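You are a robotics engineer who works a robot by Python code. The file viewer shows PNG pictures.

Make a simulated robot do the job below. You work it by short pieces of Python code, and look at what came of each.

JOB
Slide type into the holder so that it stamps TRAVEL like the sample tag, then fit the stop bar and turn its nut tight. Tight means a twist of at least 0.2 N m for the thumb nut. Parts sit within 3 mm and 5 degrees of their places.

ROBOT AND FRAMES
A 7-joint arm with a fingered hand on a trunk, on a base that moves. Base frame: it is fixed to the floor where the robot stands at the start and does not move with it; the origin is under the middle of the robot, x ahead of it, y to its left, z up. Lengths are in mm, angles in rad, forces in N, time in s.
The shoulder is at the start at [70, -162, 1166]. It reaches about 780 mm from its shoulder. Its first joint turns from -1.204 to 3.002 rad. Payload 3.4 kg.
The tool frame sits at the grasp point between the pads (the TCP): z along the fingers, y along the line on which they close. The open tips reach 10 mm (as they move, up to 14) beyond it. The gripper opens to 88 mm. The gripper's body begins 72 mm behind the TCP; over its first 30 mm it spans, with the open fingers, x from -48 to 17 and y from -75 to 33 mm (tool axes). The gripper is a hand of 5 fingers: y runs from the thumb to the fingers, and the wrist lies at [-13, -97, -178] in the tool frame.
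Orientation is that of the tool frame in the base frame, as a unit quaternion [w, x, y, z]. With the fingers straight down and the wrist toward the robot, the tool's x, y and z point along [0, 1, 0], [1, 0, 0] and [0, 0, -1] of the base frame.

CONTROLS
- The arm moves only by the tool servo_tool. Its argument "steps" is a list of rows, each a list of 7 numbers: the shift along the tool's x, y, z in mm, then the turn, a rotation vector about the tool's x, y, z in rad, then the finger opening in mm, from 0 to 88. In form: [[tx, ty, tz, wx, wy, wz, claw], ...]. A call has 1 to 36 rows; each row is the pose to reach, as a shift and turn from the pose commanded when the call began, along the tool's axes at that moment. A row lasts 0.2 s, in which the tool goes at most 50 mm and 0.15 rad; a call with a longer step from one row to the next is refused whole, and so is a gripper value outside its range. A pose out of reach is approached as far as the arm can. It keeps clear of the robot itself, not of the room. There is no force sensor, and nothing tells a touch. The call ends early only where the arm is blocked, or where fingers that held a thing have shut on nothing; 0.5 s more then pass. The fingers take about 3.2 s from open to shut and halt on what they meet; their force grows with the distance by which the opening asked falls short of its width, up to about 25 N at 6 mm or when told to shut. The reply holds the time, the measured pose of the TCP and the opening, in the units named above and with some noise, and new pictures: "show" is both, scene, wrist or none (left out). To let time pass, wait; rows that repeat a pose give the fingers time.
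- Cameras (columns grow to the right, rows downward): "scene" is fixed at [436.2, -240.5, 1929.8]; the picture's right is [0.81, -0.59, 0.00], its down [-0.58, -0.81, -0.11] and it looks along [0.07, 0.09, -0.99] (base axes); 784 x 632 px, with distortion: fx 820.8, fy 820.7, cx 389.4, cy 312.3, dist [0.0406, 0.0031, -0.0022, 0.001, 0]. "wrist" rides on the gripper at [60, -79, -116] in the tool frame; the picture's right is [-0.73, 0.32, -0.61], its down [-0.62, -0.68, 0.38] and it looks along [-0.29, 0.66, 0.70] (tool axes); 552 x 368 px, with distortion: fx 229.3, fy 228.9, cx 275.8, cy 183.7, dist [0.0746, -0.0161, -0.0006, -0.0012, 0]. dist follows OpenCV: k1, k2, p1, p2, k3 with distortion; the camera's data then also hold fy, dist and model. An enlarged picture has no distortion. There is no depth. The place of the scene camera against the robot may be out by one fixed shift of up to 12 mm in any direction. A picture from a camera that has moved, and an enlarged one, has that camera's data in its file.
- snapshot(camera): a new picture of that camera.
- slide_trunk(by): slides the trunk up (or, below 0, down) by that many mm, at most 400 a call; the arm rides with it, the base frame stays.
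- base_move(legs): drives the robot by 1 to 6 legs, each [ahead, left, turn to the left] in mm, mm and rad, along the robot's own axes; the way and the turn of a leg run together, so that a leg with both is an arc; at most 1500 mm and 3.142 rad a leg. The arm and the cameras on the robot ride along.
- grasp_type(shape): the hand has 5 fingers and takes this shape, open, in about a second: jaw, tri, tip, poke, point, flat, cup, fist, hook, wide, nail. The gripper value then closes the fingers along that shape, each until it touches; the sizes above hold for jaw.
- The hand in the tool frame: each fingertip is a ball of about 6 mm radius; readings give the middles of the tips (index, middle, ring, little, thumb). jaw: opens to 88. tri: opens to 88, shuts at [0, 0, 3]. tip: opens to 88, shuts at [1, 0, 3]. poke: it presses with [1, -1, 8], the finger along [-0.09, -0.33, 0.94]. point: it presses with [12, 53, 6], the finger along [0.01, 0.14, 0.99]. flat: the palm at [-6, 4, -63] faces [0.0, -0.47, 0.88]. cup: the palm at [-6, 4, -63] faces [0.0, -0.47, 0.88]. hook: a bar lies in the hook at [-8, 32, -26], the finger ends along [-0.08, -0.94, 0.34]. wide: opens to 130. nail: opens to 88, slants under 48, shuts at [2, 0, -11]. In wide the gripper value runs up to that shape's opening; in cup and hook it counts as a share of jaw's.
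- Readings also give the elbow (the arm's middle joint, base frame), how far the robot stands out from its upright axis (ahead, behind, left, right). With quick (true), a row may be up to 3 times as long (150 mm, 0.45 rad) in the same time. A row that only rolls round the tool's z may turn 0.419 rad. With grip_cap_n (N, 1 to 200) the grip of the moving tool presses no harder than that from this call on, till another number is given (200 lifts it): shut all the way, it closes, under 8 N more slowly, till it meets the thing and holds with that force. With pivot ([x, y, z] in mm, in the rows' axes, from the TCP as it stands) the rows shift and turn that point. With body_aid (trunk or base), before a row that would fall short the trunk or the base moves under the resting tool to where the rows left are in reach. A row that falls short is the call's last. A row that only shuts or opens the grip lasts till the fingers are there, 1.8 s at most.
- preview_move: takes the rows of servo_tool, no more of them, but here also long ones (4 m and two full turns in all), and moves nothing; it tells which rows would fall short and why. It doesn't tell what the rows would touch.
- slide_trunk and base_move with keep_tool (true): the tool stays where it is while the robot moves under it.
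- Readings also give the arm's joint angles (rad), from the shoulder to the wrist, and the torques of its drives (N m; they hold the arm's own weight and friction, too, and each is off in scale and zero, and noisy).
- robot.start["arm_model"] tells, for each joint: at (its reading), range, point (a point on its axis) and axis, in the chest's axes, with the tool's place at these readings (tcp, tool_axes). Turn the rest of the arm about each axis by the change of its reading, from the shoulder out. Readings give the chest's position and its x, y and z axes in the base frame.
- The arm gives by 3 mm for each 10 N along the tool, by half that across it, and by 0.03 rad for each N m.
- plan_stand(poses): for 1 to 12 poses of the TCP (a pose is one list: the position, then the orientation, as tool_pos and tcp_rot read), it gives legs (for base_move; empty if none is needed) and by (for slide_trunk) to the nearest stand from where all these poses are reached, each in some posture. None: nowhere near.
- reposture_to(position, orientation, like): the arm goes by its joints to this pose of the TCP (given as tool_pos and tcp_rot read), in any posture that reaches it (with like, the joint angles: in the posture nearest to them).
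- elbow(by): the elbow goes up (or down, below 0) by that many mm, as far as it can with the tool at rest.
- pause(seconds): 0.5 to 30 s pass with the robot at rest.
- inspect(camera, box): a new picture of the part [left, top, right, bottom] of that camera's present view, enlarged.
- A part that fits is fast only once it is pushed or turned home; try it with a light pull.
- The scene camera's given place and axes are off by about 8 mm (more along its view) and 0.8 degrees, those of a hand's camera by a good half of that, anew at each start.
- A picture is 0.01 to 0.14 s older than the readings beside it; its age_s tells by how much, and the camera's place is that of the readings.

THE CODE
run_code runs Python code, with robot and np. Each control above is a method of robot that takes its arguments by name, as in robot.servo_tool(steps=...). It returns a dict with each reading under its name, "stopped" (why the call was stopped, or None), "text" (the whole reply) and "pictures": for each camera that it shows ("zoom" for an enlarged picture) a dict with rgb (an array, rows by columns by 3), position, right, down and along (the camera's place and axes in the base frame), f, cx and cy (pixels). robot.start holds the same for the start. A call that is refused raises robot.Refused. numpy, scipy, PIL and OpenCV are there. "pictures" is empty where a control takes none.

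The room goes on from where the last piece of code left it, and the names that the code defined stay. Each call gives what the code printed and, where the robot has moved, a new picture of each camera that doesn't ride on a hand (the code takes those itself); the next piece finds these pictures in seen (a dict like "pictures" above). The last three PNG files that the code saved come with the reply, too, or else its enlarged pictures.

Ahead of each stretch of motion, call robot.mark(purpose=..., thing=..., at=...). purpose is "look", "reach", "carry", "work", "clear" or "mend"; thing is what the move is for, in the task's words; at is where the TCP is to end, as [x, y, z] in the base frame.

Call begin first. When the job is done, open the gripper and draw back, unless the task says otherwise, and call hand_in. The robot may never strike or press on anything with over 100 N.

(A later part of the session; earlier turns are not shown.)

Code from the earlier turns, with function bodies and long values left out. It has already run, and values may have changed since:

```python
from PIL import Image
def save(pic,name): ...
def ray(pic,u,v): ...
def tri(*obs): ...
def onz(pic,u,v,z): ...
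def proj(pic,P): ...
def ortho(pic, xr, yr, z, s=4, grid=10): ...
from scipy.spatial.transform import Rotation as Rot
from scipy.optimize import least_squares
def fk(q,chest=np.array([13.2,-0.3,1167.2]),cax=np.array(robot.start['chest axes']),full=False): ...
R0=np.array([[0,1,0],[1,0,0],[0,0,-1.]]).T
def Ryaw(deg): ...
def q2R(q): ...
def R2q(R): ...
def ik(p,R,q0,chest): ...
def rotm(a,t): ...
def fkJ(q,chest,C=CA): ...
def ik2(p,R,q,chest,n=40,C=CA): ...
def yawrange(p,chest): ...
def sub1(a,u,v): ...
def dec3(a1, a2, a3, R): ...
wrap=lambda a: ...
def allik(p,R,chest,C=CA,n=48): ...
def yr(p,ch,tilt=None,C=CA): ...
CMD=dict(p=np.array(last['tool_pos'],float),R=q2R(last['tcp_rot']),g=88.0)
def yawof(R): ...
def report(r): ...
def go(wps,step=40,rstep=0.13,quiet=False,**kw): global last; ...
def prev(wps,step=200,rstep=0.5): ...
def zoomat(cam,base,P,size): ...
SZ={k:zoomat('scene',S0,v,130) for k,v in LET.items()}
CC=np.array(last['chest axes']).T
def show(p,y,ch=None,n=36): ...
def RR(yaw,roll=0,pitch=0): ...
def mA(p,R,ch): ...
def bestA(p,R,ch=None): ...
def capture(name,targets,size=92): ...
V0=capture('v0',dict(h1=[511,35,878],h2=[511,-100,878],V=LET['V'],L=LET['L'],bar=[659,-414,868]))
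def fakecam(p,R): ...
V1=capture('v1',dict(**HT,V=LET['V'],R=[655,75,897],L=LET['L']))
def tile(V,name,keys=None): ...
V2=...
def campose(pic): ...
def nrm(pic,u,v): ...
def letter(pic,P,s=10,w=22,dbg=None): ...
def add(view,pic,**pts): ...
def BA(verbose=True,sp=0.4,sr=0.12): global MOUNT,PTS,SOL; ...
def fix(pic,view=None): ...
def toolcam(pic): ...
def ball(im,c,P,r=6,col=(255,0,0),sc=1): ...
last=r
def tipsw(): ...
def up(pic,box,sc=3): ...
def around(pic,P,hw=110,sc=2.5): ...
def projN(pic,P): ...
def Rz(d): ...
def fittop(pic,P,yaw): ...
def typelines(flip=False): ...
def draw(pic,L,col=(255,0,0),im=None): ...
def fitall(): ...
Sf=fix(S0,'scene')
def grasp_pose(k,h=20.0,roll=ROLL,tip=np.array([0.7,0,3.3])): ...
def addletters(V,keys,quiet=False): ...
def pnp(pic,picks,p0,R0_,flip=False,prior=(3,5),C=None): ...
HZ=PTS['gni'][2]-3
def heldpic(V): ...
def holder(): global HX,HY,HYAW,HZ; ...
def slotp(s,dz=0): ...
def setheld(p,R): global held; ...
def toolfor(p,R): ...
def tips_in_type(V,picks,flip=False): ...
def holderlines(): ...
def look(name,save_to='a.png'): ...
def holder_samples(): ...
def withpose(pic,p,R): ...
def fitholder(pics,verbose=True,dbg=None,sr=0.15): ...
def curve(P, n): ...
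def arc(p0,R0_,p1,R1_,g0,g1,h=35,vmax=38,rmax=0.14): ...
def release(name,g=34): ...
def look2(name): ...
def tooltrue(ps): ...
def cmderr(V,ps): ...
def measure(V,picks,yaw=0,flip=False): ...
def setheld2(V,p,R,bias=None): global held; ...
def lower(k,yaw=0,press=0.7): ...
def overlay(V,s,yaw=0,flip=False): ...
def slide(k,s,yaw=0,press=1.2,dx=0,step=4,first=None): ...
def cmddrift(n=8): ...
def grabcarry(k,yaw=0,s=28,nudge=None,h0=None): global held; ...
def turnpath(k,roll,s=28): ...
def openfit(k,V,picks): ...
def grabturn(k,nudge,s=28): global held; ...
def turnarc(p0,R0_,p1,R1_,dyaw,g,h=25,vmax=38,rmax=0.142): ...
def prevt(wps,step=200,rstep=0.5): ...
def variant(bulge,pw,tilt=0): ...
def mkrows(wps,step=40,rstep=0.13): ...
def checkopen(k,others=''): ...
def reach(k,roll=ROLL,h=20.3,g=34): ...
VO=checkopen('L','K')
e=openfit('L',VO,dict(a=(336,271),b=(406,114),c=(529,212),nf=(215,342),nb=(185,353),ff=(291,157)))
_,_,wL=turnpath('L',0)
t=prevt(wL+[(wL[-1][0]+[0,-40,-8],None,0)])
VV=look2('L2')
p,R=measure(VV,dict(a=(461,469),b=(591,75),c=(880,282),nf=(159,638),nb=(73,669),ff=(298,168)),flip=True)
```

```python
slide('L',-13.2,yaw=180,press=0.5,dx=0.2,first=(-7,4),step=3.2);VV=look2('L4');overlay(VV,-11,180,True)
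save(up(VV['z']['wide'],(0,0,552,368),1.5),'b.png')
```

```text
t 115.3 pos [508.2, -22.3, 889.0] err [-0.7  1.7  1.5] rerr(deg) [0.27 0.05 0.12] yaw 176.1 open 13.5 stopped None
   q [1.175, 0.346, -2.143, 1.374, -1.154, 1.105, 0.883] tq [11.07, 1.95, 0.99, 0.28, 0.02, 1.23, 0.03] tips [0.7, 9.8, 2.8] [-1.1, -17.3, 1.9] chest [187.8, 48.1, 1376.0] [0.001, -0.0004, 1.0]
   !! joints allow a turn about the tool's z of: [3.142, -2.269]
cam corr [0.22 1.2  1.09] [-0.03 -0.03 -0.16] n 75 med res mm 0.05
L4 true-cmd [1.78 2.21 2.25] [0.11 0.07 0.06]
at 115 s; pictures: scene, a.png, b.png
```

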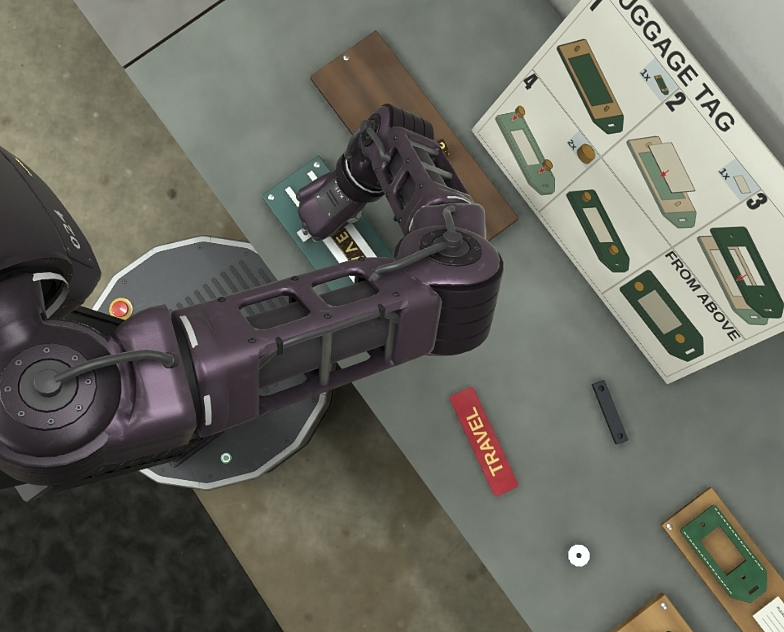

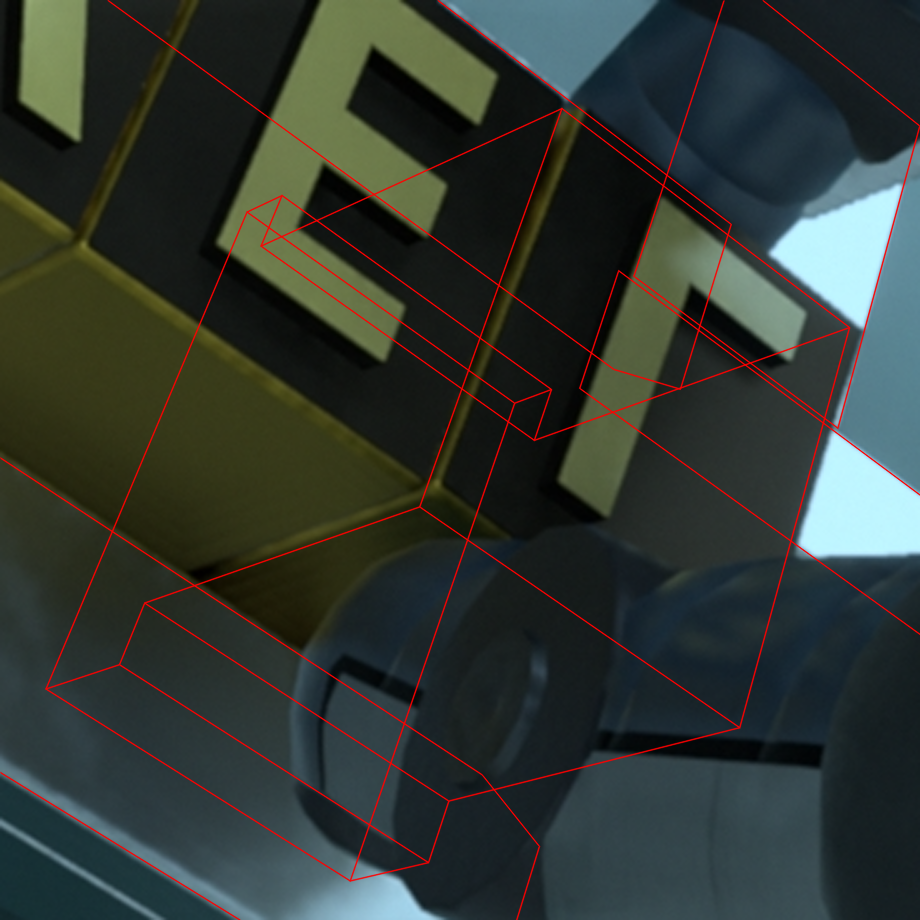

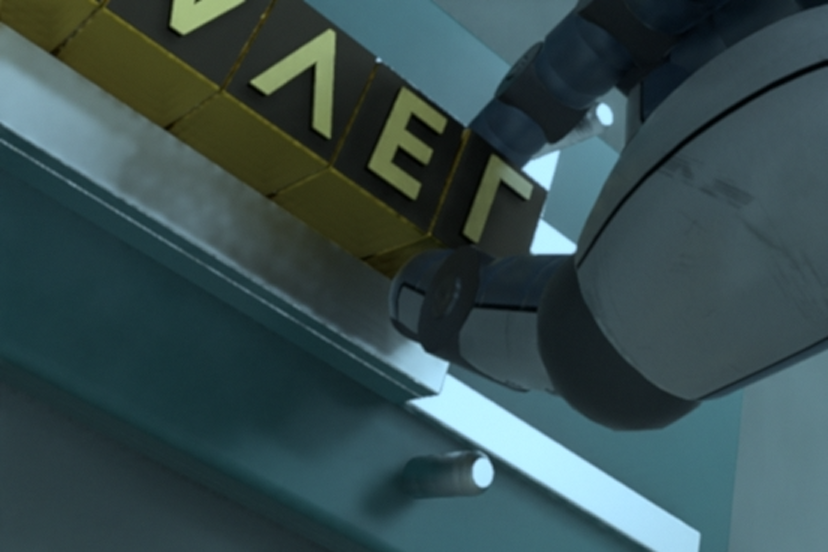

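```python
def onx(pic,u,v,x):
    o,d=ray(pic,u,v);return o+d*(x-o[0])/d[0]
print('thumb DIP open',onx(toolcam(V1['z']['th']),357,80,6.3),'index DIP open',onx(toolcam(V1['z']['ix']),294,155,5.4))
print('thumb DIP 63',onx(toolcam(V2['z']['th']),308,182,6.3),'index',onx(toolcam(V2['z']['ix']),294,142,5.4))
sb=fix(SZ['bar'],'scene');wb=fix(V0['z']['bar'],'v0')
print(tri((sb,340.5,178.5),(wb,240,168)),tri((sb,452,464),(wb,313,261)))
print('top corner',tri((sb,292,152),(wb,233,143)),tri((sb,360,127),(wb,233,143)),tri((sb,292,152),(wb,225,168)),'bottom',tri((sb,282,153),(wb,212,167)))
SB=fix(zoomat('scene',Sf,[657,-421,864],90),'scene');SNut=fix(zoomat('scene',Sf,[513,-539,864],60),'scene')
save(SB,'a.png');save(SNut,'b.png');save(up(wb,(190,120,350,310),4),'c.png')
```

```text
thumb DIP open [  6.3   -43.667 -13.544] index DIP open [ 5.4   47.492 -7.386]
thumb DIP 63 [  6.3   -39.616 -13.933] index [ 5.4   38.797 -4.146]
(array([ 665.2, -390.4,  861.6]), [0.0, 0.0]) (array([ 646.8, -451.5,  861.6]), [0.0, 0.0])
top corner (array([ 665.3, -377.8,  866.5]), [6.0, 6.0]) (array([ 675. , -384.6,  860.5]), [0.5, 0.5]) (array([ 660.6, -379.8,  861.4]), [0.2, 0.2]) bottom (array([ 660.7, -379.7,  853.4]), [0.4, 0.4])
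at 115 s; pictures: a.png, b.png, c.png
```

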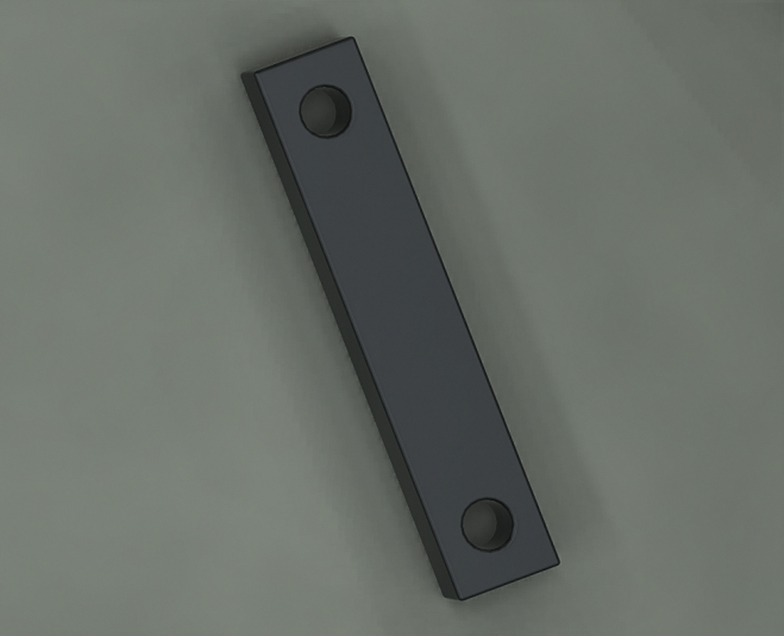

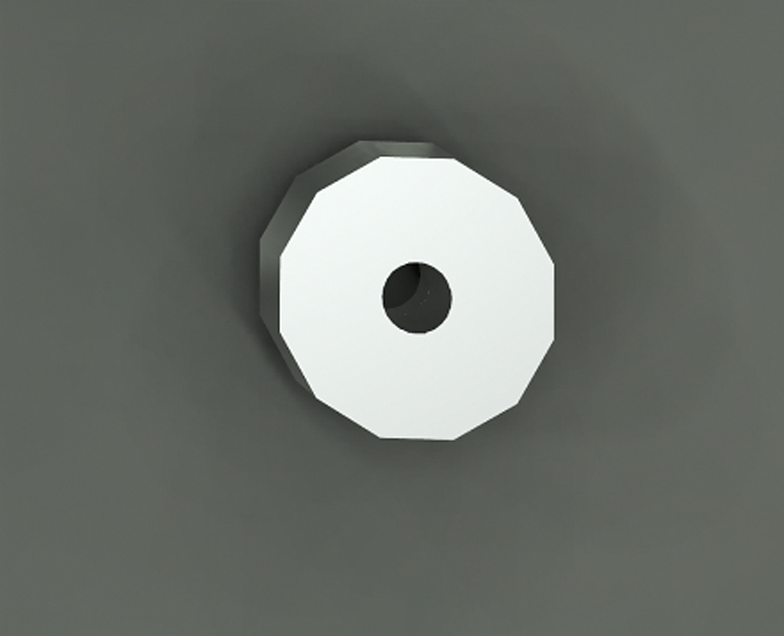

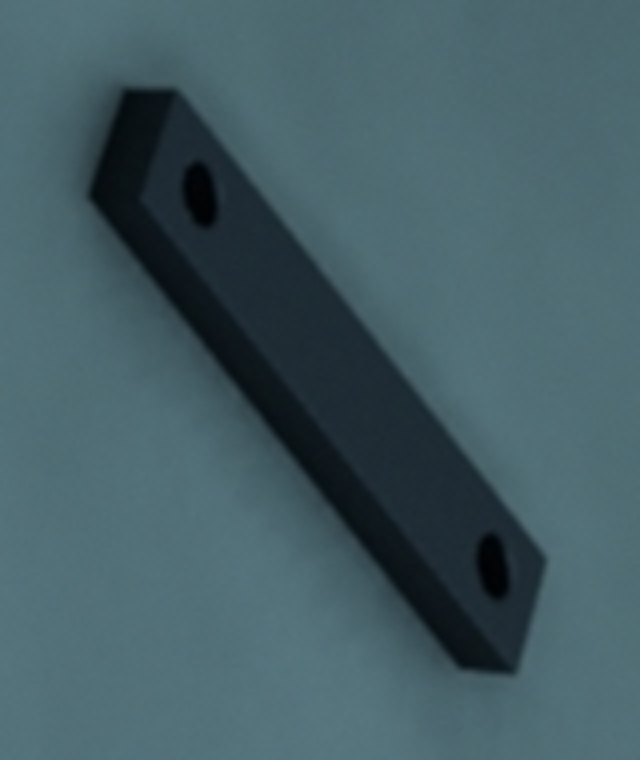

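```python
ZT=HZ-12
h1_,h2_=onz(SB,325.5,111.5,ZT+8),onz(SB,487,524.5,ZT+8);BARC=(h1_+h2_)/2;BARY=np.degrees(np.arctan2(*(h2_-h1_)[[1,0]]))%360
print(ZT,h1_,h2_,np.linalg.norm(h1_-h2_),BARY)
cs=[onz(SB,*uv,ZT+8) for uv in[(254,74),(354,37),(560,563),(460,601)]];print([np.linalg.norm(cs[i]-cs[i-1]).round(1) for i in range(4)],np.mean(cs,0))
for t in (8,9,10):
    a=onz(SNut,280,256,ZT+t);print(t,proj(SNut,a-[0,0,t]),np.linalg.norm(onz(SNut,280,295,ZT+t)-onz(SNut,554,301,ZT+t)),np.linalg.norm(onz(SNut,382,298,ZT+t)-onz(SNut,452,298,ZT+t)),onz(SNut,417,298,ZT+t))
CH=np.array(last['chest position'])+[8,0,0];print(fkJ(np.array(last['joint angles']),CH,CC)[0],last['tool_pos'])
def mB(p,R,ch):
    o=[x for x in allik(p,R,ch,C=CC,n=48) if x[1][5]>0 and x[1][0]<2]
    return (round(o[0][0],2),o[0][1].round(2)) if o else -1
for dz in (-30,-50,-70):
    print(dz,'bar',mB(BARC,RR(BARY),CH+[0,0,dz]),'above',mB(BARC+[0,0,25-dz],RR(BARY),CH),'place',mB([512,-1.5,880],RR(180),CH+[0,0,dz]),mB([512,-1.5,915],RR(180),CH+[0,0,dz])[0])
    print('   stud',yr([480,-1.3,890],CH+[0,0,dz],C=CC),'nut',yr([513,-539,864],CH+[0,0,dz],C=CC))
```

```text
855.1463451541127 [ 664.829 -390.165  863.146] [ 646.563 -451.123  863.146] 63.63597480919523 253.3193595736255
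[np.float64(81.2), np.float64(15.7), np.float64(81.1), np.float64(15.7)] [ 655.736 -420.736  863.146]
8 [261.965 241.033] 26.212920482012954 6.698742254566331 [ 512.879 -536.489  863.146]
9 [259.712 239.163] 26.188164745430683 6.692415897348657 [ 512.805 -536.21   864.146]
10 [257.458 237.292] 26.163409008848348 6.686089540131097 [ 512.732 -535.931  865.146]
[510.74  -21.999 890.219] [508.2, -22.3, 889.0]
-30 bar (np.float64(0.52), array([ 1.06,  0.12,  1.99,  0.64,  0.81,  0.76, -1.61])) above (np.float64(0.46), array([ 1.14,  0.06,  2.01,  0.82,  0.84,  0.71, -1.73])) place (np.float64(0.3), array([ 1.26,  0.24, -2.23,  1.4 , -1.09,  1.11,  0.92])) 0.3
   stud 221110|0..012|333344|5665432 nut ...466|578998|6.....|.......
-50 bar (np.float64(0.47), array([ 1.13,  0.07,  2.02,  0.79,  0.81,  0.71, -1.7 ])) above (np.float64(0.44), array([ 1.22,  0.04,  2.07,  0.92,  0.78,  0.67, -1.77])) place (np.float64(0.3), array([ 1.32,  0.26, -2.23,  1.47, -1.07,  1.11,  0.96])) 0.29
   stud 222111|00..01|222334|4565432 nut ...565|668999|73....|.......
-70 bar (np.float64(0.45), array([ 1.21,  0.05,  2.08,  0.9 ,  0.76,  0.67, -1.75])) above (np.float64(0.42), array([ 1.31,  0.03,  2.15,  1.01,  0.69,  0.62, -1.79])) place (np.float64(0.3), array([ 1.37,  0.27, -2.23,  1.53, -1.05,  1.12,  0.98])) 0.28
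   stud 222111|000.01|112223|4554432 nut ..3566|568999|86....|.......
at 115 s; pictures: none, as the robot has not moved
```

```python
for dz in(-50,-100):
    for m,q,e in allik(BARC,RR(BARY),CH+[0,0,dz],C=CC,n=24):print(dz,round(m,2),q.round(2),e.round())
for dz in (30,50,80,120):
    print(dz,prevt([(CMD['p']+[0,0,30],None,30),(BARC+[0,0,dz+30],RR(BARY),88),(BARC+[0,0,dz],None,88),(BARC+[0,0,dz+30],None,88),([512,-1.5,915+dz],RR(180),88),([512,-1.5,878+dz],None,88)],step=60,rstep=0.3))
```

```text
-50 0.47 [ 1.13  0.07  2.02  0.79 -2.33 -0.71  1.44] [ 526. -161. 1187.]
-50 0.47 [ 1.13  0.07  2.02  0.79  0.81  0.71 -1.7 ] [ 526. -161. 1187.]
-50 0.44 [ 1.04  0.04  1.78  0.79 -2.03 -0.8   1.35] [ 517. -154. 1169.]
-50 0.44 [ 1.04  0.04  1.78  0.79  1.11  0.8  -1.79] [ 517. -154. 1169.]
-50 0.43 [ 0.95  0.03  1.54  0.79 -1.76 -0.9   1.3 ] [ 506. -152. 1150.]
-50 0.43 [ 0.95  0.03  1.54  0.79  1.38  0.9  -1.84] [ 506. -152. 1150.]
-50 0.4 [ 0.86  0.05  1.3   0.79 -1.52 -1.01  1.3 ] [ 493. -155. 1134.]
-50 0.4 [ 0.86  0.05  1.3   0.79  1.63  1.01 -1.85] [ 493. -155. 1134.]
-50 0.31 [ 1.21  0.69 -2.25  0.79  1.38 -1.07  2.29] [ 483. -293. 1221.]
-50 0.31 [ 1.21  0.69 -2.25  0.79 -1.76  1.07 -0.86] [ 483. -293. 1221.]
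-50 0.3 [ 1.21  0.12  2.26  0.79  0.46  0.65 -1.56] [ 532. -173. 1204.]
-50 0.3 [ 0.78  0.08  1.06  0.79 -1.29 -1.12  1.32] [ 479. -164. 1119.]
-50 0.3 [ 0.78  0.08  1.06  0.79  1.85  1.12 -1.82] [ 479. -164. 1119.]
-50 0.24 [ 1.1   0.74 -1.94  0.79  1.16 -1.18  2.25] [ 469. -301. 1207.]
-50 0.24 [ 1.1   0.74 -1.94  0.79 -1.98  1.18 -0.89] [ 469. -301. 1207.]
-50 0.2 [ 0.7   0.14  0.82  0.79 -1.07 -1.22  1.36] [ 465. -176. 1109.]
-50 0.2 [ 0.7   0.14  0.82  0.79  2.07  1.22 -1.78] [ 465. -176. 1109.]
-50 0.18 [ 1.21  0.12  2.26  0.79 -2.68 -0.65  1.58] [ 532. -173. 1204.]
-50 0.14 [ 0.98  0.75 -1.61  0.79  0.94 -1.27  2.19] [ 456. -304. 1190.]
-50 0.14 [ 0.98  0.75 -1.61  0.79 -2.2   1.27 -0.95] [ 456. -304. 1190.]
-50 0.11 [ 0.64  0.21  0.59  0.79 -0.85 -1.3   1.43] [ 453. -192. 1102.]
-50 0.11 [ 0.64  0.21  0.59  0.79  2.29  1.3  -1.71] [ 453. -192. 1102.]
-50 0.07 [ 1.27  0.19  2.5   0.79  0.08  0.62 -1.38] [ 534. -188. 1219.]
-50 0.06 [ 0.85  0.74 -1.28  0.79  0.72 -1.35  2.12] [ 445. -302. 1172.]
-50 0.06 [ 0.85  0.74 -1.28  0.79 -2.42  1.35 -1.02] [ 445. -302. 1172.]
-50 0.04 [ 0.6   0.29  0.35  0.79 -0.63 -1.38  1.51] [ 442. -211. 1100.]
-50 0.04 [ 0.6   0.29  0.35  0.79  2.51  1.38 -1.63] [ 442. -211. 1100.]
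-50 0.02 [ 1.29  0.62 -2.55  0.79  1.61 -0.96  2.3 ] [ 497. -280. 1232.]
-50 0.02 [ 1.29  0.62 -2.55  0.79 -1.53  0.97 -0.85] [ 497. -280. 1232.]
-50 0.0 [ 0.74  0.7  -0.96  0.79  0.5  -1.41  2.03] [ 436. -295. 1154.]
-50 0.0 [ 0.74  0.7  -0.96  0.79 -2.64  1.41 -1.11] [ 436. -295. 1154.]
-100 0.42 [ 1.32  0.02  2.14  1.03 -2.43 -0.62  1.33] [ 548. -144. 1187.]
-100 0.42 [ 1.32  0.02  2.14  1.03  0.71  0.62 -1.81] [ 548. -144. 1187.]
-100 0.37 [ 1.21 -0.03  1.9   1.03 -2.1  -0.73  1.19] [ 540. -131. 1161.]
-100 0.37 [ 1.21 -0.03  1.9   1.03  1.04  0.73 -1.95] [ 540. -131. 1161.]
-100 0.35 [ 0.98 -0.05  1.42  1.03 -1.59 -1.    1.09] [ 514. -125. 1108.]
-100 0.35 [ 0.98 -0.05  1.42  1.03  1.55  1.   -2.05] [ 514. -125. 1108.]
-100 0.34 [ 1.1  -0.06  1.66  1.03 -1.83 -0.86  1.12] [ 529. -125. 1134.]
-100 0.34 [ 1.1  -0.06  1.66  1.03  1.32  0.86 -2.02] [ 529. -125. 1134.]
-100 0.28 [ 0.86 -0.02  1.19  1.03 -1.37 -1.14  1.11] [ 497. -133. 1085.]
-100 0.28 [ 0.86 -0.02  1.19  1.03  1.77  1.14 -2.03] [ 497. -133. 1085.]
-100 0.2 [ 1.41  0.09  2.36  1.03  0.3   0.56 -1.59] [ 552. -163. 1210.]
-100 0.19 [ 1.33  0.83 -2.16  1.03  1.24 -1.22  2.33] [ 469. -325. 1208.]
-100 0.19 [ 1.33  0.83 -2.16  1.03 -1.9   1.22 -0.81] [ 469. -325. 1208.]
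-100 0.14 [ 0.76  0.03  0.95  1.03 -1.17 -1.27  1.15] [ 479. -148. 1066.]
-100 0.14 [ 0.76  0.03  0.95  1.03  1.97  1.27 -1.99] [ 479. -148. 1066.]
-100 0.09 [ 1.45  0.75 -2.48  1.03  1.45 -1.09  2.37] [ 487. -311. 1227.]
-100 0.09 [ 1.45  0.75 -2.48  1.03 -1.69  1.09 -0.78] [ 487. -311. 1227.]
-100 0.07 [ 1.16  0.88 -1.8   1.03  1.04 -1.35  2.27] [ 452. -333. 1185.]
-100 0.07 [ 1.16  0.88 -1.8   1.03 -2.1   1.35 -0.87] [ 452. -333. 1185.]
-100 0.03 [ 1.41  0.09  2.36  1.03 -2.84 -0.56  1.55] [ 552. -163. 1210.]
-100 0.02 [ 0.67  0.11  0.73  1.03 -0.96 -1.39  1.22] [ 461. -167. 1052.]
-100 0.02 [ 0.67  0.11  0.73  1.03  2.18  1.39 -1.92] [ 461. -167. 1052.]
30 (20, 'every row is in reach')
50 (20, 'every row is in reach')
80 (20, 'every row is in reach')
120 (20, 'every row is in reach')
at 115 s; pictures: scene
```

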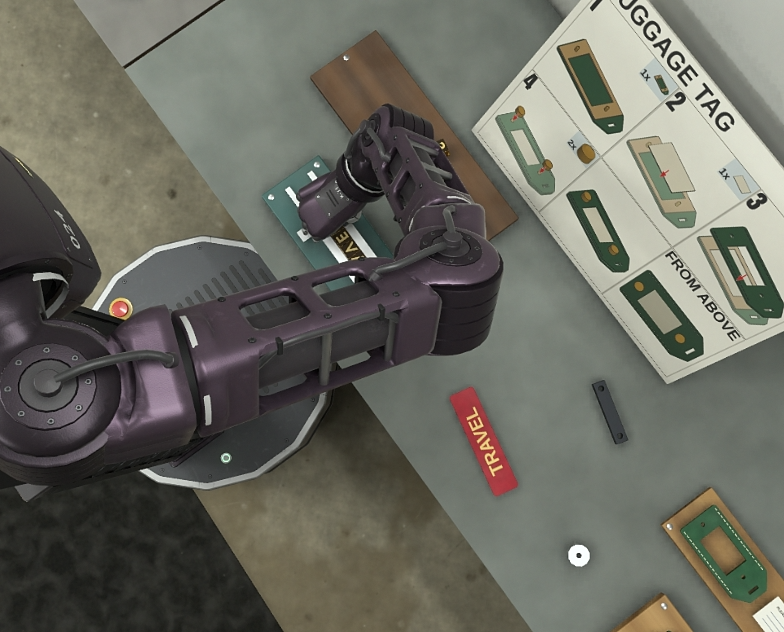

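```python
release('type L',g=28)
Rb=RR(BARY);pb=np.r_[BARC[:2],ZT+8.5]-[0.5,0,1.0];p0=CMD['p']+[0,0,20]
robot.mark(purpose='reach',thing='stop bar',at=list(pb))
w_=turnarc(p0,CMD['R'],pb+[0,0,35+18],Rb,BARY-176,88,h=20,vmax=42)
w_=[(a,b,min(88,34+8*i),d) for i,(a,b,c_,d) in enumerate(w_)]
go([(p0,None,28,10.1)]+w_,rstep=0.149)
last=robot.slide_trunk(by=-35);CMD['p']=CMD['p']+[0,0,-35];report(last)
dr=cmddrift()
VB=capture('b1',dict(h1=h1_,h2=h2_));VB['z']['wide']=zoomat('wrist',fix(VB['base']),BARC,240)
save(up(VB['z']['wide'],(0,0,552,368),2),'a.png');tile(VB,'b.png',['h1','h2'])
save(zoomat('scene',Sf,[513,-50,885],150),'c.png')
```

```text
t 120.5 pos [656.8, -422.1, 915.3] err [ 1.6 -1.5 -0.3] rerr(deg) [ 0.16  0.32 -0.11] yaw -106.8 open 85.3 stopped None
   q [1.215, 0.716, -2.197, 0.824, -1.817, 1.107, -0.843] tq [12.64, 2.64, 1.22, -3.03, -0.24, 0.32, -0.06] tips [0.3, 47.1, 3.1] [0.0, -49.6, 1.1] chest [186.0, 46.2, 1375.4] [0.0009, -0.0021, 1.0]
   !! joints allow a turn about the tool's z of: [0.175, -2.443]
t 121.5 pos [657.1, -422.8, 880.9] err [ 1.9 -2.2  0.3] rerr(deg) [-0.1   0.13 -0.23] yaw -106.9 open 85.3 stopped None
   q [1.216, 0.717, -2.197, 0.827, -1.819, 1.107, -0.841] tq [11.8, 2.0, 1.58, -2.92, -0.22, 0.34, -0.09] tips [0.3, 47.1, 3.1] [0.0, -49.6, 1.1] chest [186.9, 46.0, 1340.7] [0.0008, -0.002, 1.0]
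cmd drift [ 1.92 -1.09  0.22] [0.14 0.13 0.29]
['h1', 'h2']
at 122 s; pictures: scene, a.png, b.png, c.png
```

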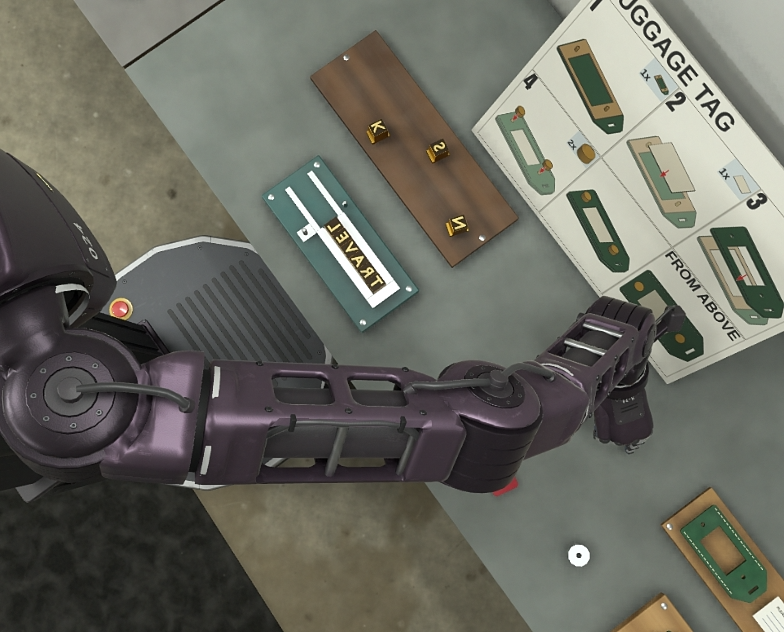

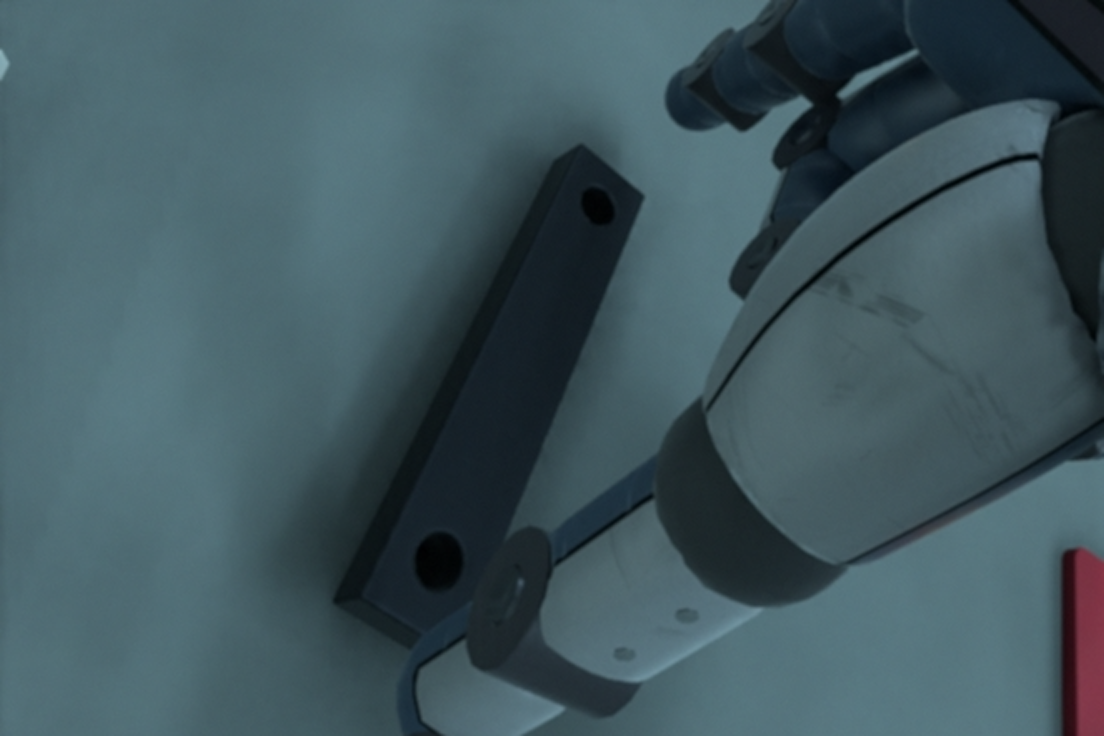

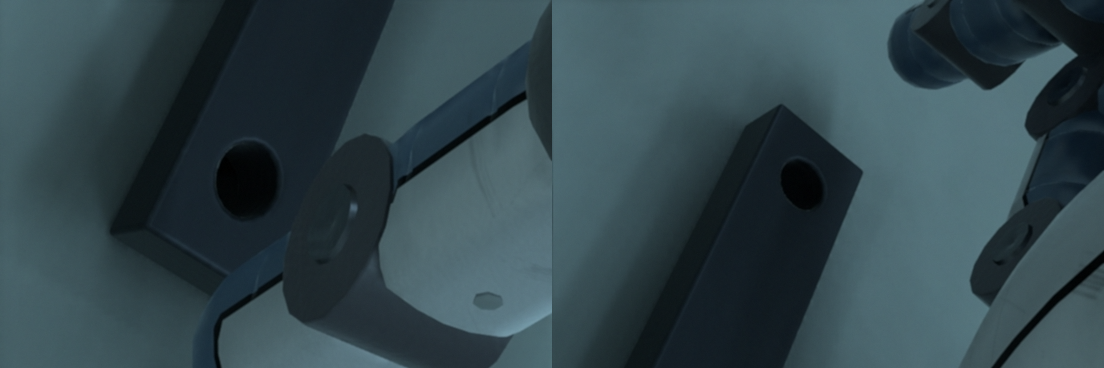

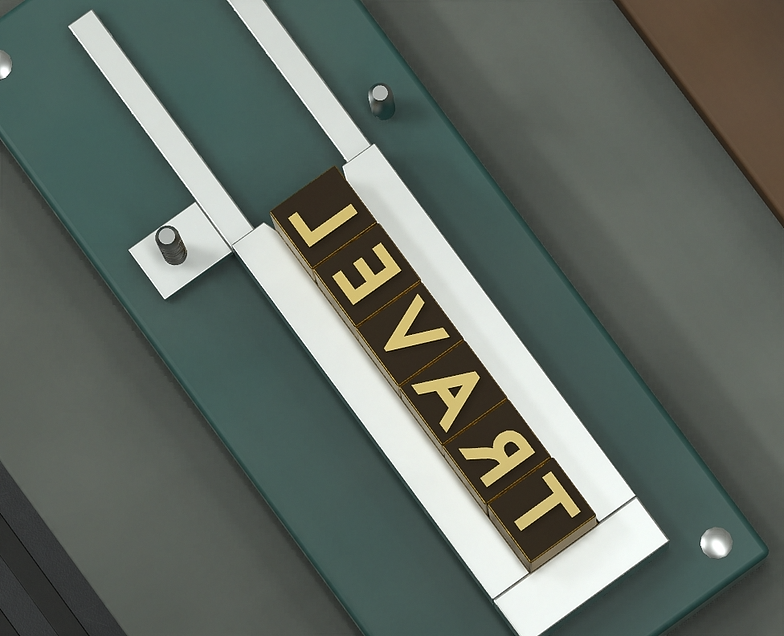

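```python
CMD['p']=CMD['p']+dr
BC=dict(hn=[-32,0,8],hf=[32,0,8],nl=[-40.8,7.85,8],nlb=[-40.8,7.85,0.2],fl=[40.8,7.85,8],fr=[40.8,-7.85,8],flb=[40.8,7.85,0.2])
def pnpm(obs,C,p0,R0_,prior=(5,1)):
    def f(x):
        R=Rot.from_rotvec(x[3:]).as_matrix()@R0_
        return np.concatenate([(projN(pc,np.array([C[k] for k in d],float)@R.T+p0+x[:3])-np.array(list(d.values()))).ravel() for pc,d in obs]+[x[:3]/prior[0],x[3:]/np.radians(prior[1])])
    s=least_squares(f,np.zeros(6));R=Rot.from_rotvec(s.x[3:]).as_matrix()@R0_;p=p0+s.x[:3]
    print('pose',p.round(2),'rpy',Rot.from_matrix(R).as_euler('xyz',degrees=True).round(2),'res',s.fun[:-6].round(1));return p,R
print(np.linalg.norm((PTS['st']-PTS['pin'])[:2]))
p,R=pnpm([(toolcam(VB['z']['h1']),dict(hn=(248,179),nl=(146,226),nlb=(110,233))),(toolcam(VB['z']['h2']),dict(hf=(250,183),fl=(229,103),fr=(311,172),flb=(193,126)))],BC,np.array([0,0,26.]),R0.T)
ti,tt_=R.T@(VB['tips'][0]-p),R.T@(VB['tips'][4]-p);print('index',ti,'thumb',tt_,'mid',(ti+tt_)/2)
```

```text
63.99626203473345
pose [ 0.52 -1.84 26.61] rpy [179.83  -1.34  90.28] res [ 0.5  0.2 -0.4 -0.5  0.1  0.4 -0.8  1.3 -1.2 -0.  -0.3  0.2  2.1 -1.6]
index [48.374 -0.056 24.652] thumb [-48.343  -0.832  24.384] mid [ 0.016 -0.444 24.518]
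at 122 s; pictures: none, as the robot has not moved
```

```python
Rt=q2R(last['tcp_rot'])
ob=[(toolcam(VB['z']['h1']),dict(hn=(248,179),nl=(146,226),nlb=(110,233))),(toolcam(VB['z']['h2']),dict(hf=(250,183),fl=(229,103),fr=(311,172),flb=(193,126)))]
p,R=pnpm(ob,BC,np.array([0,0,26.]),Rt.T@Rz(BARY-0.3),prior=(5,0.08))
ti,tt_=R.T@(VB['tips'][0]-p),R.T@(VB['tips'][4]-p);print('index',ti,'thumb',tt_,'mid',(ti+tt_)/2, 'world',np.array(last['tool_pos'])+Rt@p)
print(tri((SB,325.5,111.5),(fix(VB['z']['h1']),248,179)),tri((SB,487,524.5),(fix(VB['z']['h2']),250,183)))
```

```text
pose [-0.06 -1.07 28.1 ] rpy [-179.91   -0.22   89.95] res [-1.1  0.6 -0.9 -0.   0.7 -0.9 -0.7  1.9 -0.5  0.5 -0.1  0.1  3.2 -2.1]
index [48.076  0.36  25.185] thumb [-48.632   0.143  26.818] mid [-0.278  0.252 26.002] world [ 657.29  -421.806  852.795]
(array([ 666.1, -391.8,  858. ]), [0.9, 0.9]) (array([ 648. , -453.1,  859.5]), [1.4, 1.4])
at 122 s; pictures: none, as the robot has not moved
```

```python
pg=CMD['p']+Rz(BARY)@[0.1,0,-19.2]
robot.mark(purpose='reach',thing='stop bar',at=list(pg))
go([(pg,None,88,4)])
def barpics(name,hp=None):
    hp=[CMD['p']+CMD['R']@[0,-33,1],CMD['p']+CMD['R']@[0,31,1]]
    V=capture(name,dict(h1=hp[0],h2=hp[1]));V['z']['wide']=zoomat('wrist',fix(V['base']),CMD['p']+CMD['R']@[0,-12,8],260)
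    ims=[np.clip(255*(V['z'][k]['rgb'][:368]/255.)**0.6,0,255).astype(np.uint8) for k in('h1','h2')]
    Image.fromarray(np.vstack(ims)).resize((828,1104),Image.BICUBIC).save('b.png');save(up(V['z']['wide'],(0,0,552,368),1.5),'a.png');return V
VB2=barpics('b2')
```

```text
t 122.8 pos [657.2, -422.5, 861.6] err [ 0.1 -0.7 -0.1] rerr(deg) [ 0.03  0.23 -0.23] yaw -106.9 open 85.3 stopped None
   q [1.141, 0.661, -2.175, 0.695, -1.787, 1.066, -0.894] tq [12.34, 2.5, 0.93, -2.78, -0.27, 0.28, -0.01] tips [0.3, 47.1, 3.1] [0.0, -49.6, 1.1] chest [187.1, 45.9, 1340.7] [0.0009, -0.0021, 1.0]
   !! joints allow a turn about the tool's z of: [0.175, -2.269]
at 123 s; pictures: scene, b.png, a.png
```

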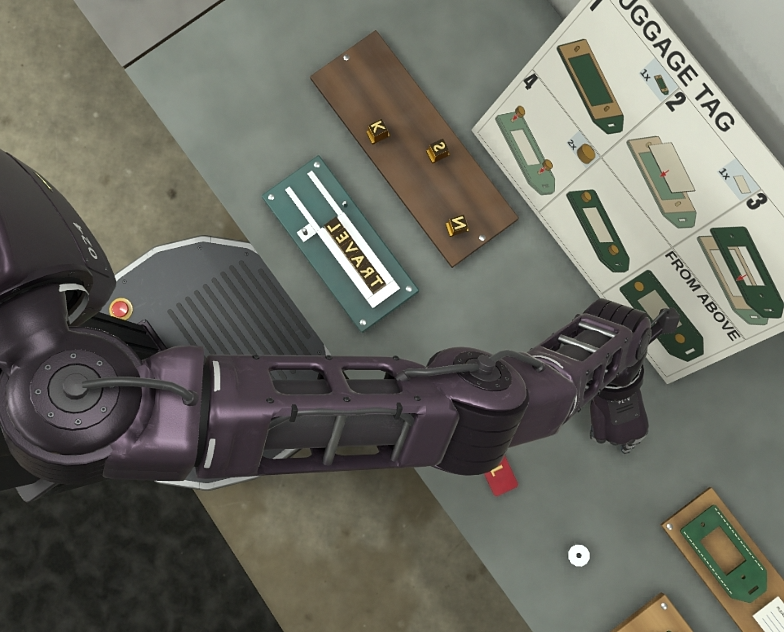

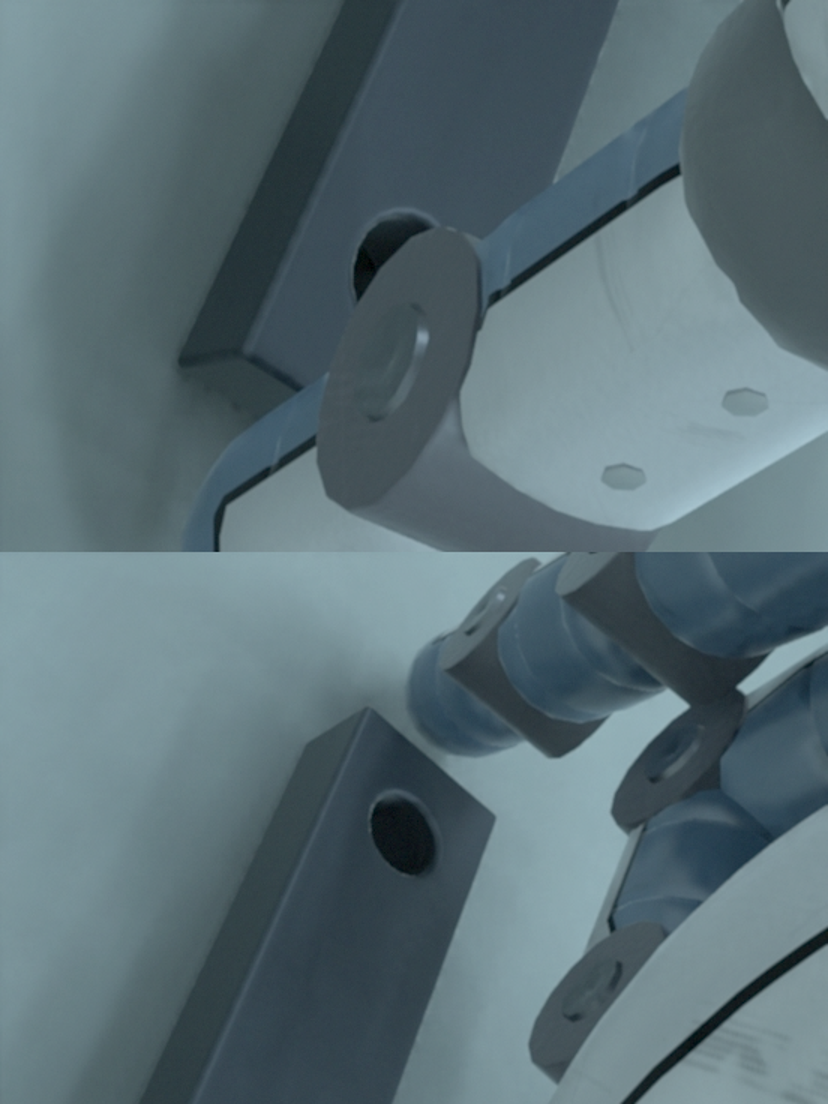

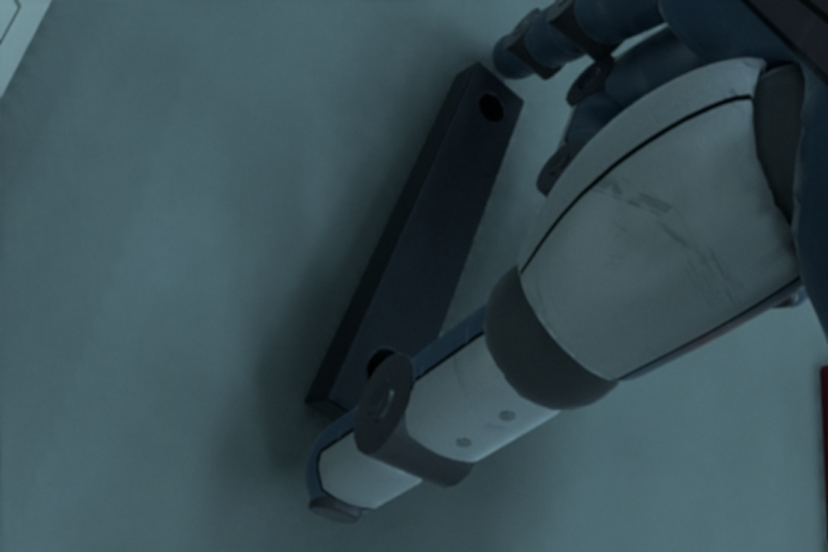

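```python
def barobs(V,d1,d2,cam=toolcam):
    cv=lambda d,o:{k:((u+.5)/1.5-.5,(v-o+.5)/1.5-.5) for k,(u,v) in d.items()}
    return [(cam(V['z']['h1']),cv(d1,0)),(cam(V['z']['h2']),cv(d2,552))]
ob=barobs(VB2,dict(nl=(243,353),nlb=(178,363)),dict(hf=(405,833),fl=(367,706),fr=(496,817),flb=(307,745)))
for pr in (0.08,1):
    p,R=pnpm(ob,BC,np.array([0,0,8.]),q2R(last['tcp_rot']).T@Rz(BARY-0.3),prior=(5,pr))
    ti,tt_=R.T@(VB2['tips'][0]-p),R.T@(VB2['tips'][4]-p);print('index',ti,'thumb',tt_)
```

```text
pose [-0.03 -1.74  9.94] rpy [-179.78   -0.1    89.99] res [-1.2 -0.2  0.6 -0.1 -1.6  2.1 -0.1  0.  -0.   1.   2.7 -2.8]
index [48.83   0.345  6.918] thumb [-47.873   0.066   8.755]
pose [ 0.5  -2.45  8.63] rpy [179.72  -1.11  90.34] res [-0.4 -1.   0.6  1.1 -1.5  1.4 -0.8 -0.5  0.2  1.   1.9 -2.1]
index [49.438  0.063  6.489] thumb [-47.279  -0.812   6.61 ]
at 123 s; pictures: none, as the robot has not moved
```

```python
Rg=CMD['R']@Rot.from_euler('x',-1,degrees=True).as_matrix();pg=CMD['p']+[0,0,-1.8]
robot.mark(purpose='reach',thing='stop bar',at=list(pg))
go([(pg,Rg,88),(pg,Rg,0)],grip_cap_n=12)
held=(Rg.T@(np.r_[pg[:2],ZT-1]-pg)+[0,-1.5,0],Rg.T@Rz(BARY))
robot.mark(purpose='carry',thing='stop bar',at=list(pg+[0,0,20]))
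go([(pg+[0,0,4],None,0,4.1),(pg+[0,0,20],None,0,8.1)])
VB3=barpics('b3')
```

```text
t 124.1 pos [657.1, -422.3, 861.2] err [ 0.  -0.5  1.3] rerr(deg) [ 0.12  0.3  -0.12] yaw -106.8 open 78.7 stopped None
   q [1.136, 0.648, -2.18, 0.677, -1.791, 1.077, -0.888] tq [11.28, 2.17, 1.06, -2.39, -0.1, 0.16, -0.04] tips [0.5, 40.8, 4.3] [-0.6, -48.2, 1.9] chest [186.6, 46.4, 1340.8] [0.0005, -0.0017, 1.0]
   !! joints allow a turn about the tool's z of: [0.175, -2.269]
t 125.3 pos [657.2, -422.4, 879.7] err [ 0.1 -0.6 -0.2] rerr(deg) [-0.01  0.2  -0.12] yaw -106.8 open 18.1 stopped stopped in row 3: the held thing left the tool; the commanded pose is now the measured one
   q [1.21, 0.709, -2.199, 0.82, -1.829, 1.115, -0.831] tq [11.75, 2.46, 1.48, -3.01, -0.22, 0.35, -0.06] tips [2.2, 6.6, 3.8] [0.8, -28.8, 2.6] chest [187.0, 46.0, 1340.7] [0.0009, -0.002, 1.0]
   !! joints allow a turn about the tool's z of: [0.175, -2.443]
   !! stopped in row 3: the held thing left the tool; the commanded pose is now the measured one
at 126 s; pictures: scene, b.png, a.png
```

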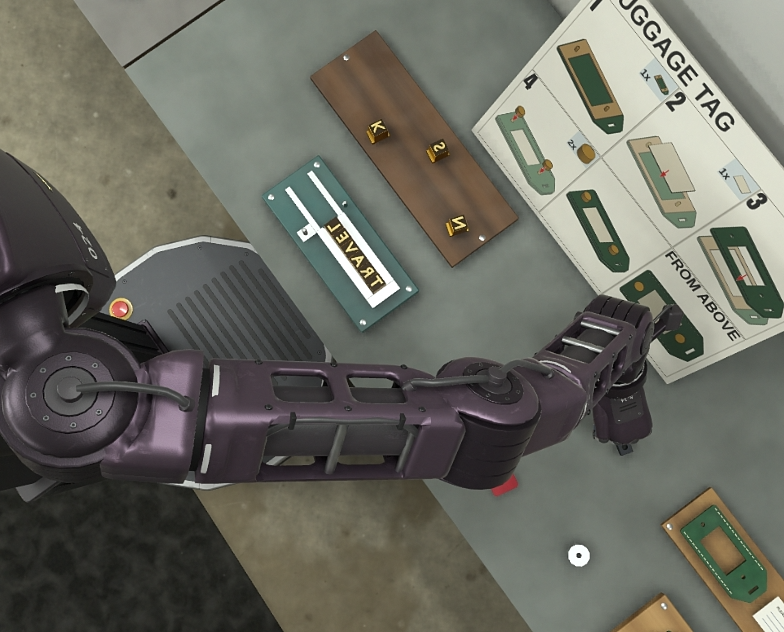

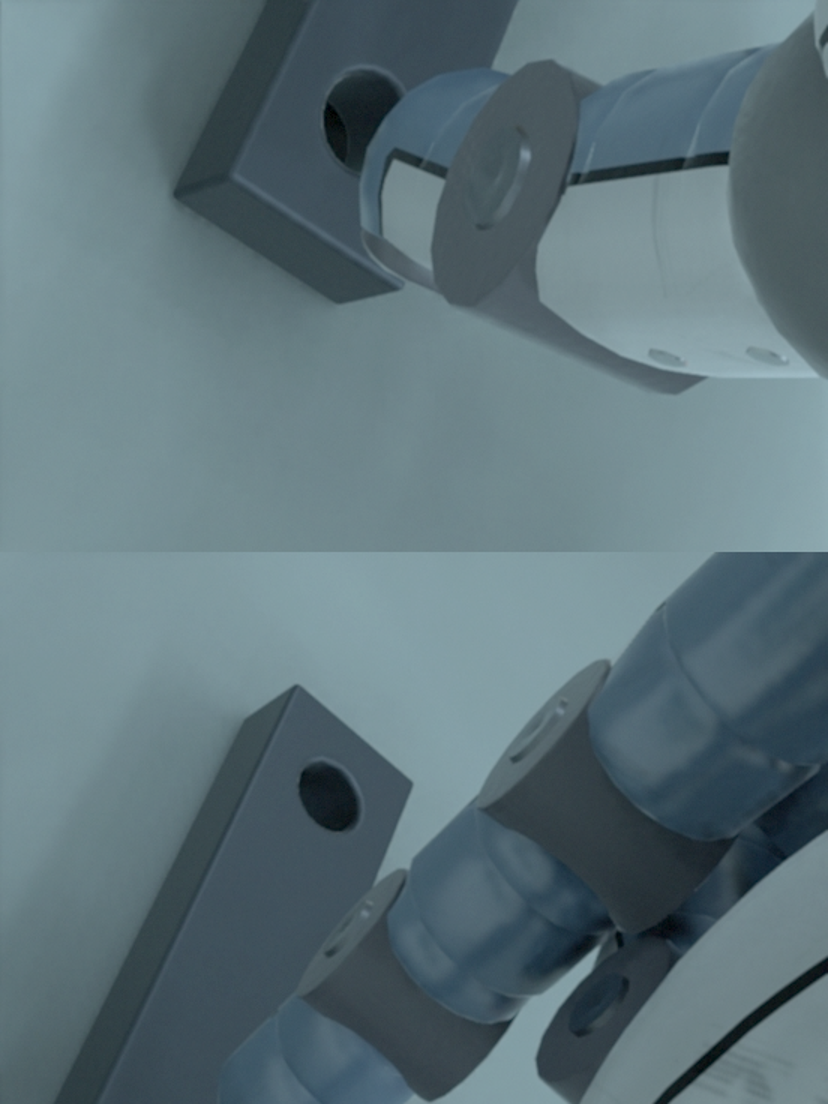

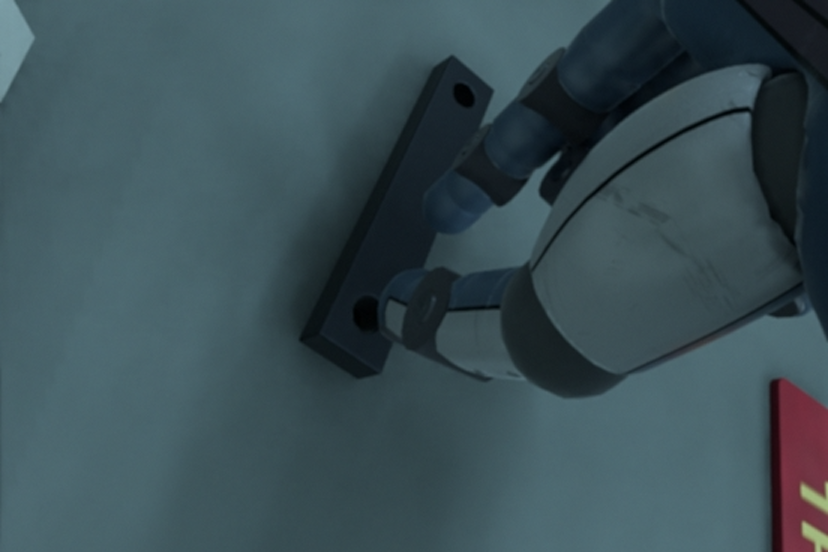

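```python
CMD.update(p=np.array(last['tool_pos'],float),R=q2R(last['tcp_rot']),g=0.0)
ob=barobs(VB3,dict(nl=(231,177),nlb=(173,194)),dict(hf=(331,795),fl=(296,683),fr=(413,783),flb=(244,719)))
for pr in (1,0.08):
    p,R=pnpm(ob,BC,np.array([0,0,26.]),CMD['R'].T@Rz(BARY-0.3),prior=(5,pr));print(CMD['p']+CMD['R']@p,Rot.from_matrix(CMD['R']@R).as_euler('xyz',degrees=True))
BP=CMD['p']+CMD['R']@p
gp=BP+Rz(BARY)@[17,0,0];gp[2]=856
print(prevt([(gp+[0,0,25],RR(BARY+90),26),(gp,None,26),(gp+[0,0,40],None,26),([495,-1.5,915],RR(270),26),([495,-1.5,876],None,26),([495,-1.5,915],None,26),([513,-537,900],RR(290),26),([513,-537,855],None,26),([513,-537,900],None,26),([480,-1.5,910],RR(290),26),([480,-1.5,885],RR(290),26),([480,-1.5,885],RR(180),26)],step=90,rstep=0.4))
```

```text
pose [ 1.89 11.98 25.21] rpy [-179.74   -2.46   90.15] res [-0.7 -1.1  0.9  1.3 -1.8  0.9 -0.2 -0.5  0.2  1.   1.7 -1.5]
[ 655.331 -434.838  854.715] [   0.071    1.393 -106.955]
pose [ 1.12 13.19 27.17] rpy [-179.81   -1.19   89.94] res [-2.8 -0.9  0.4 -0.2 -1.5  1.7  0.8  0.4  0.8  1.1  3.4 -1.5]
[ 654.226 -435.804  852.773] [   0.002    0.117 -106.74 ]
(34, 'would fall short: row 16, 17, 26, 27, 28, 29, 30 (row 16: joint 3, 6 at its end (1 is at the shoulder); short by 22.0 mm and 0.017 rad; another postur')
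at 126 s; pictures: scene
```

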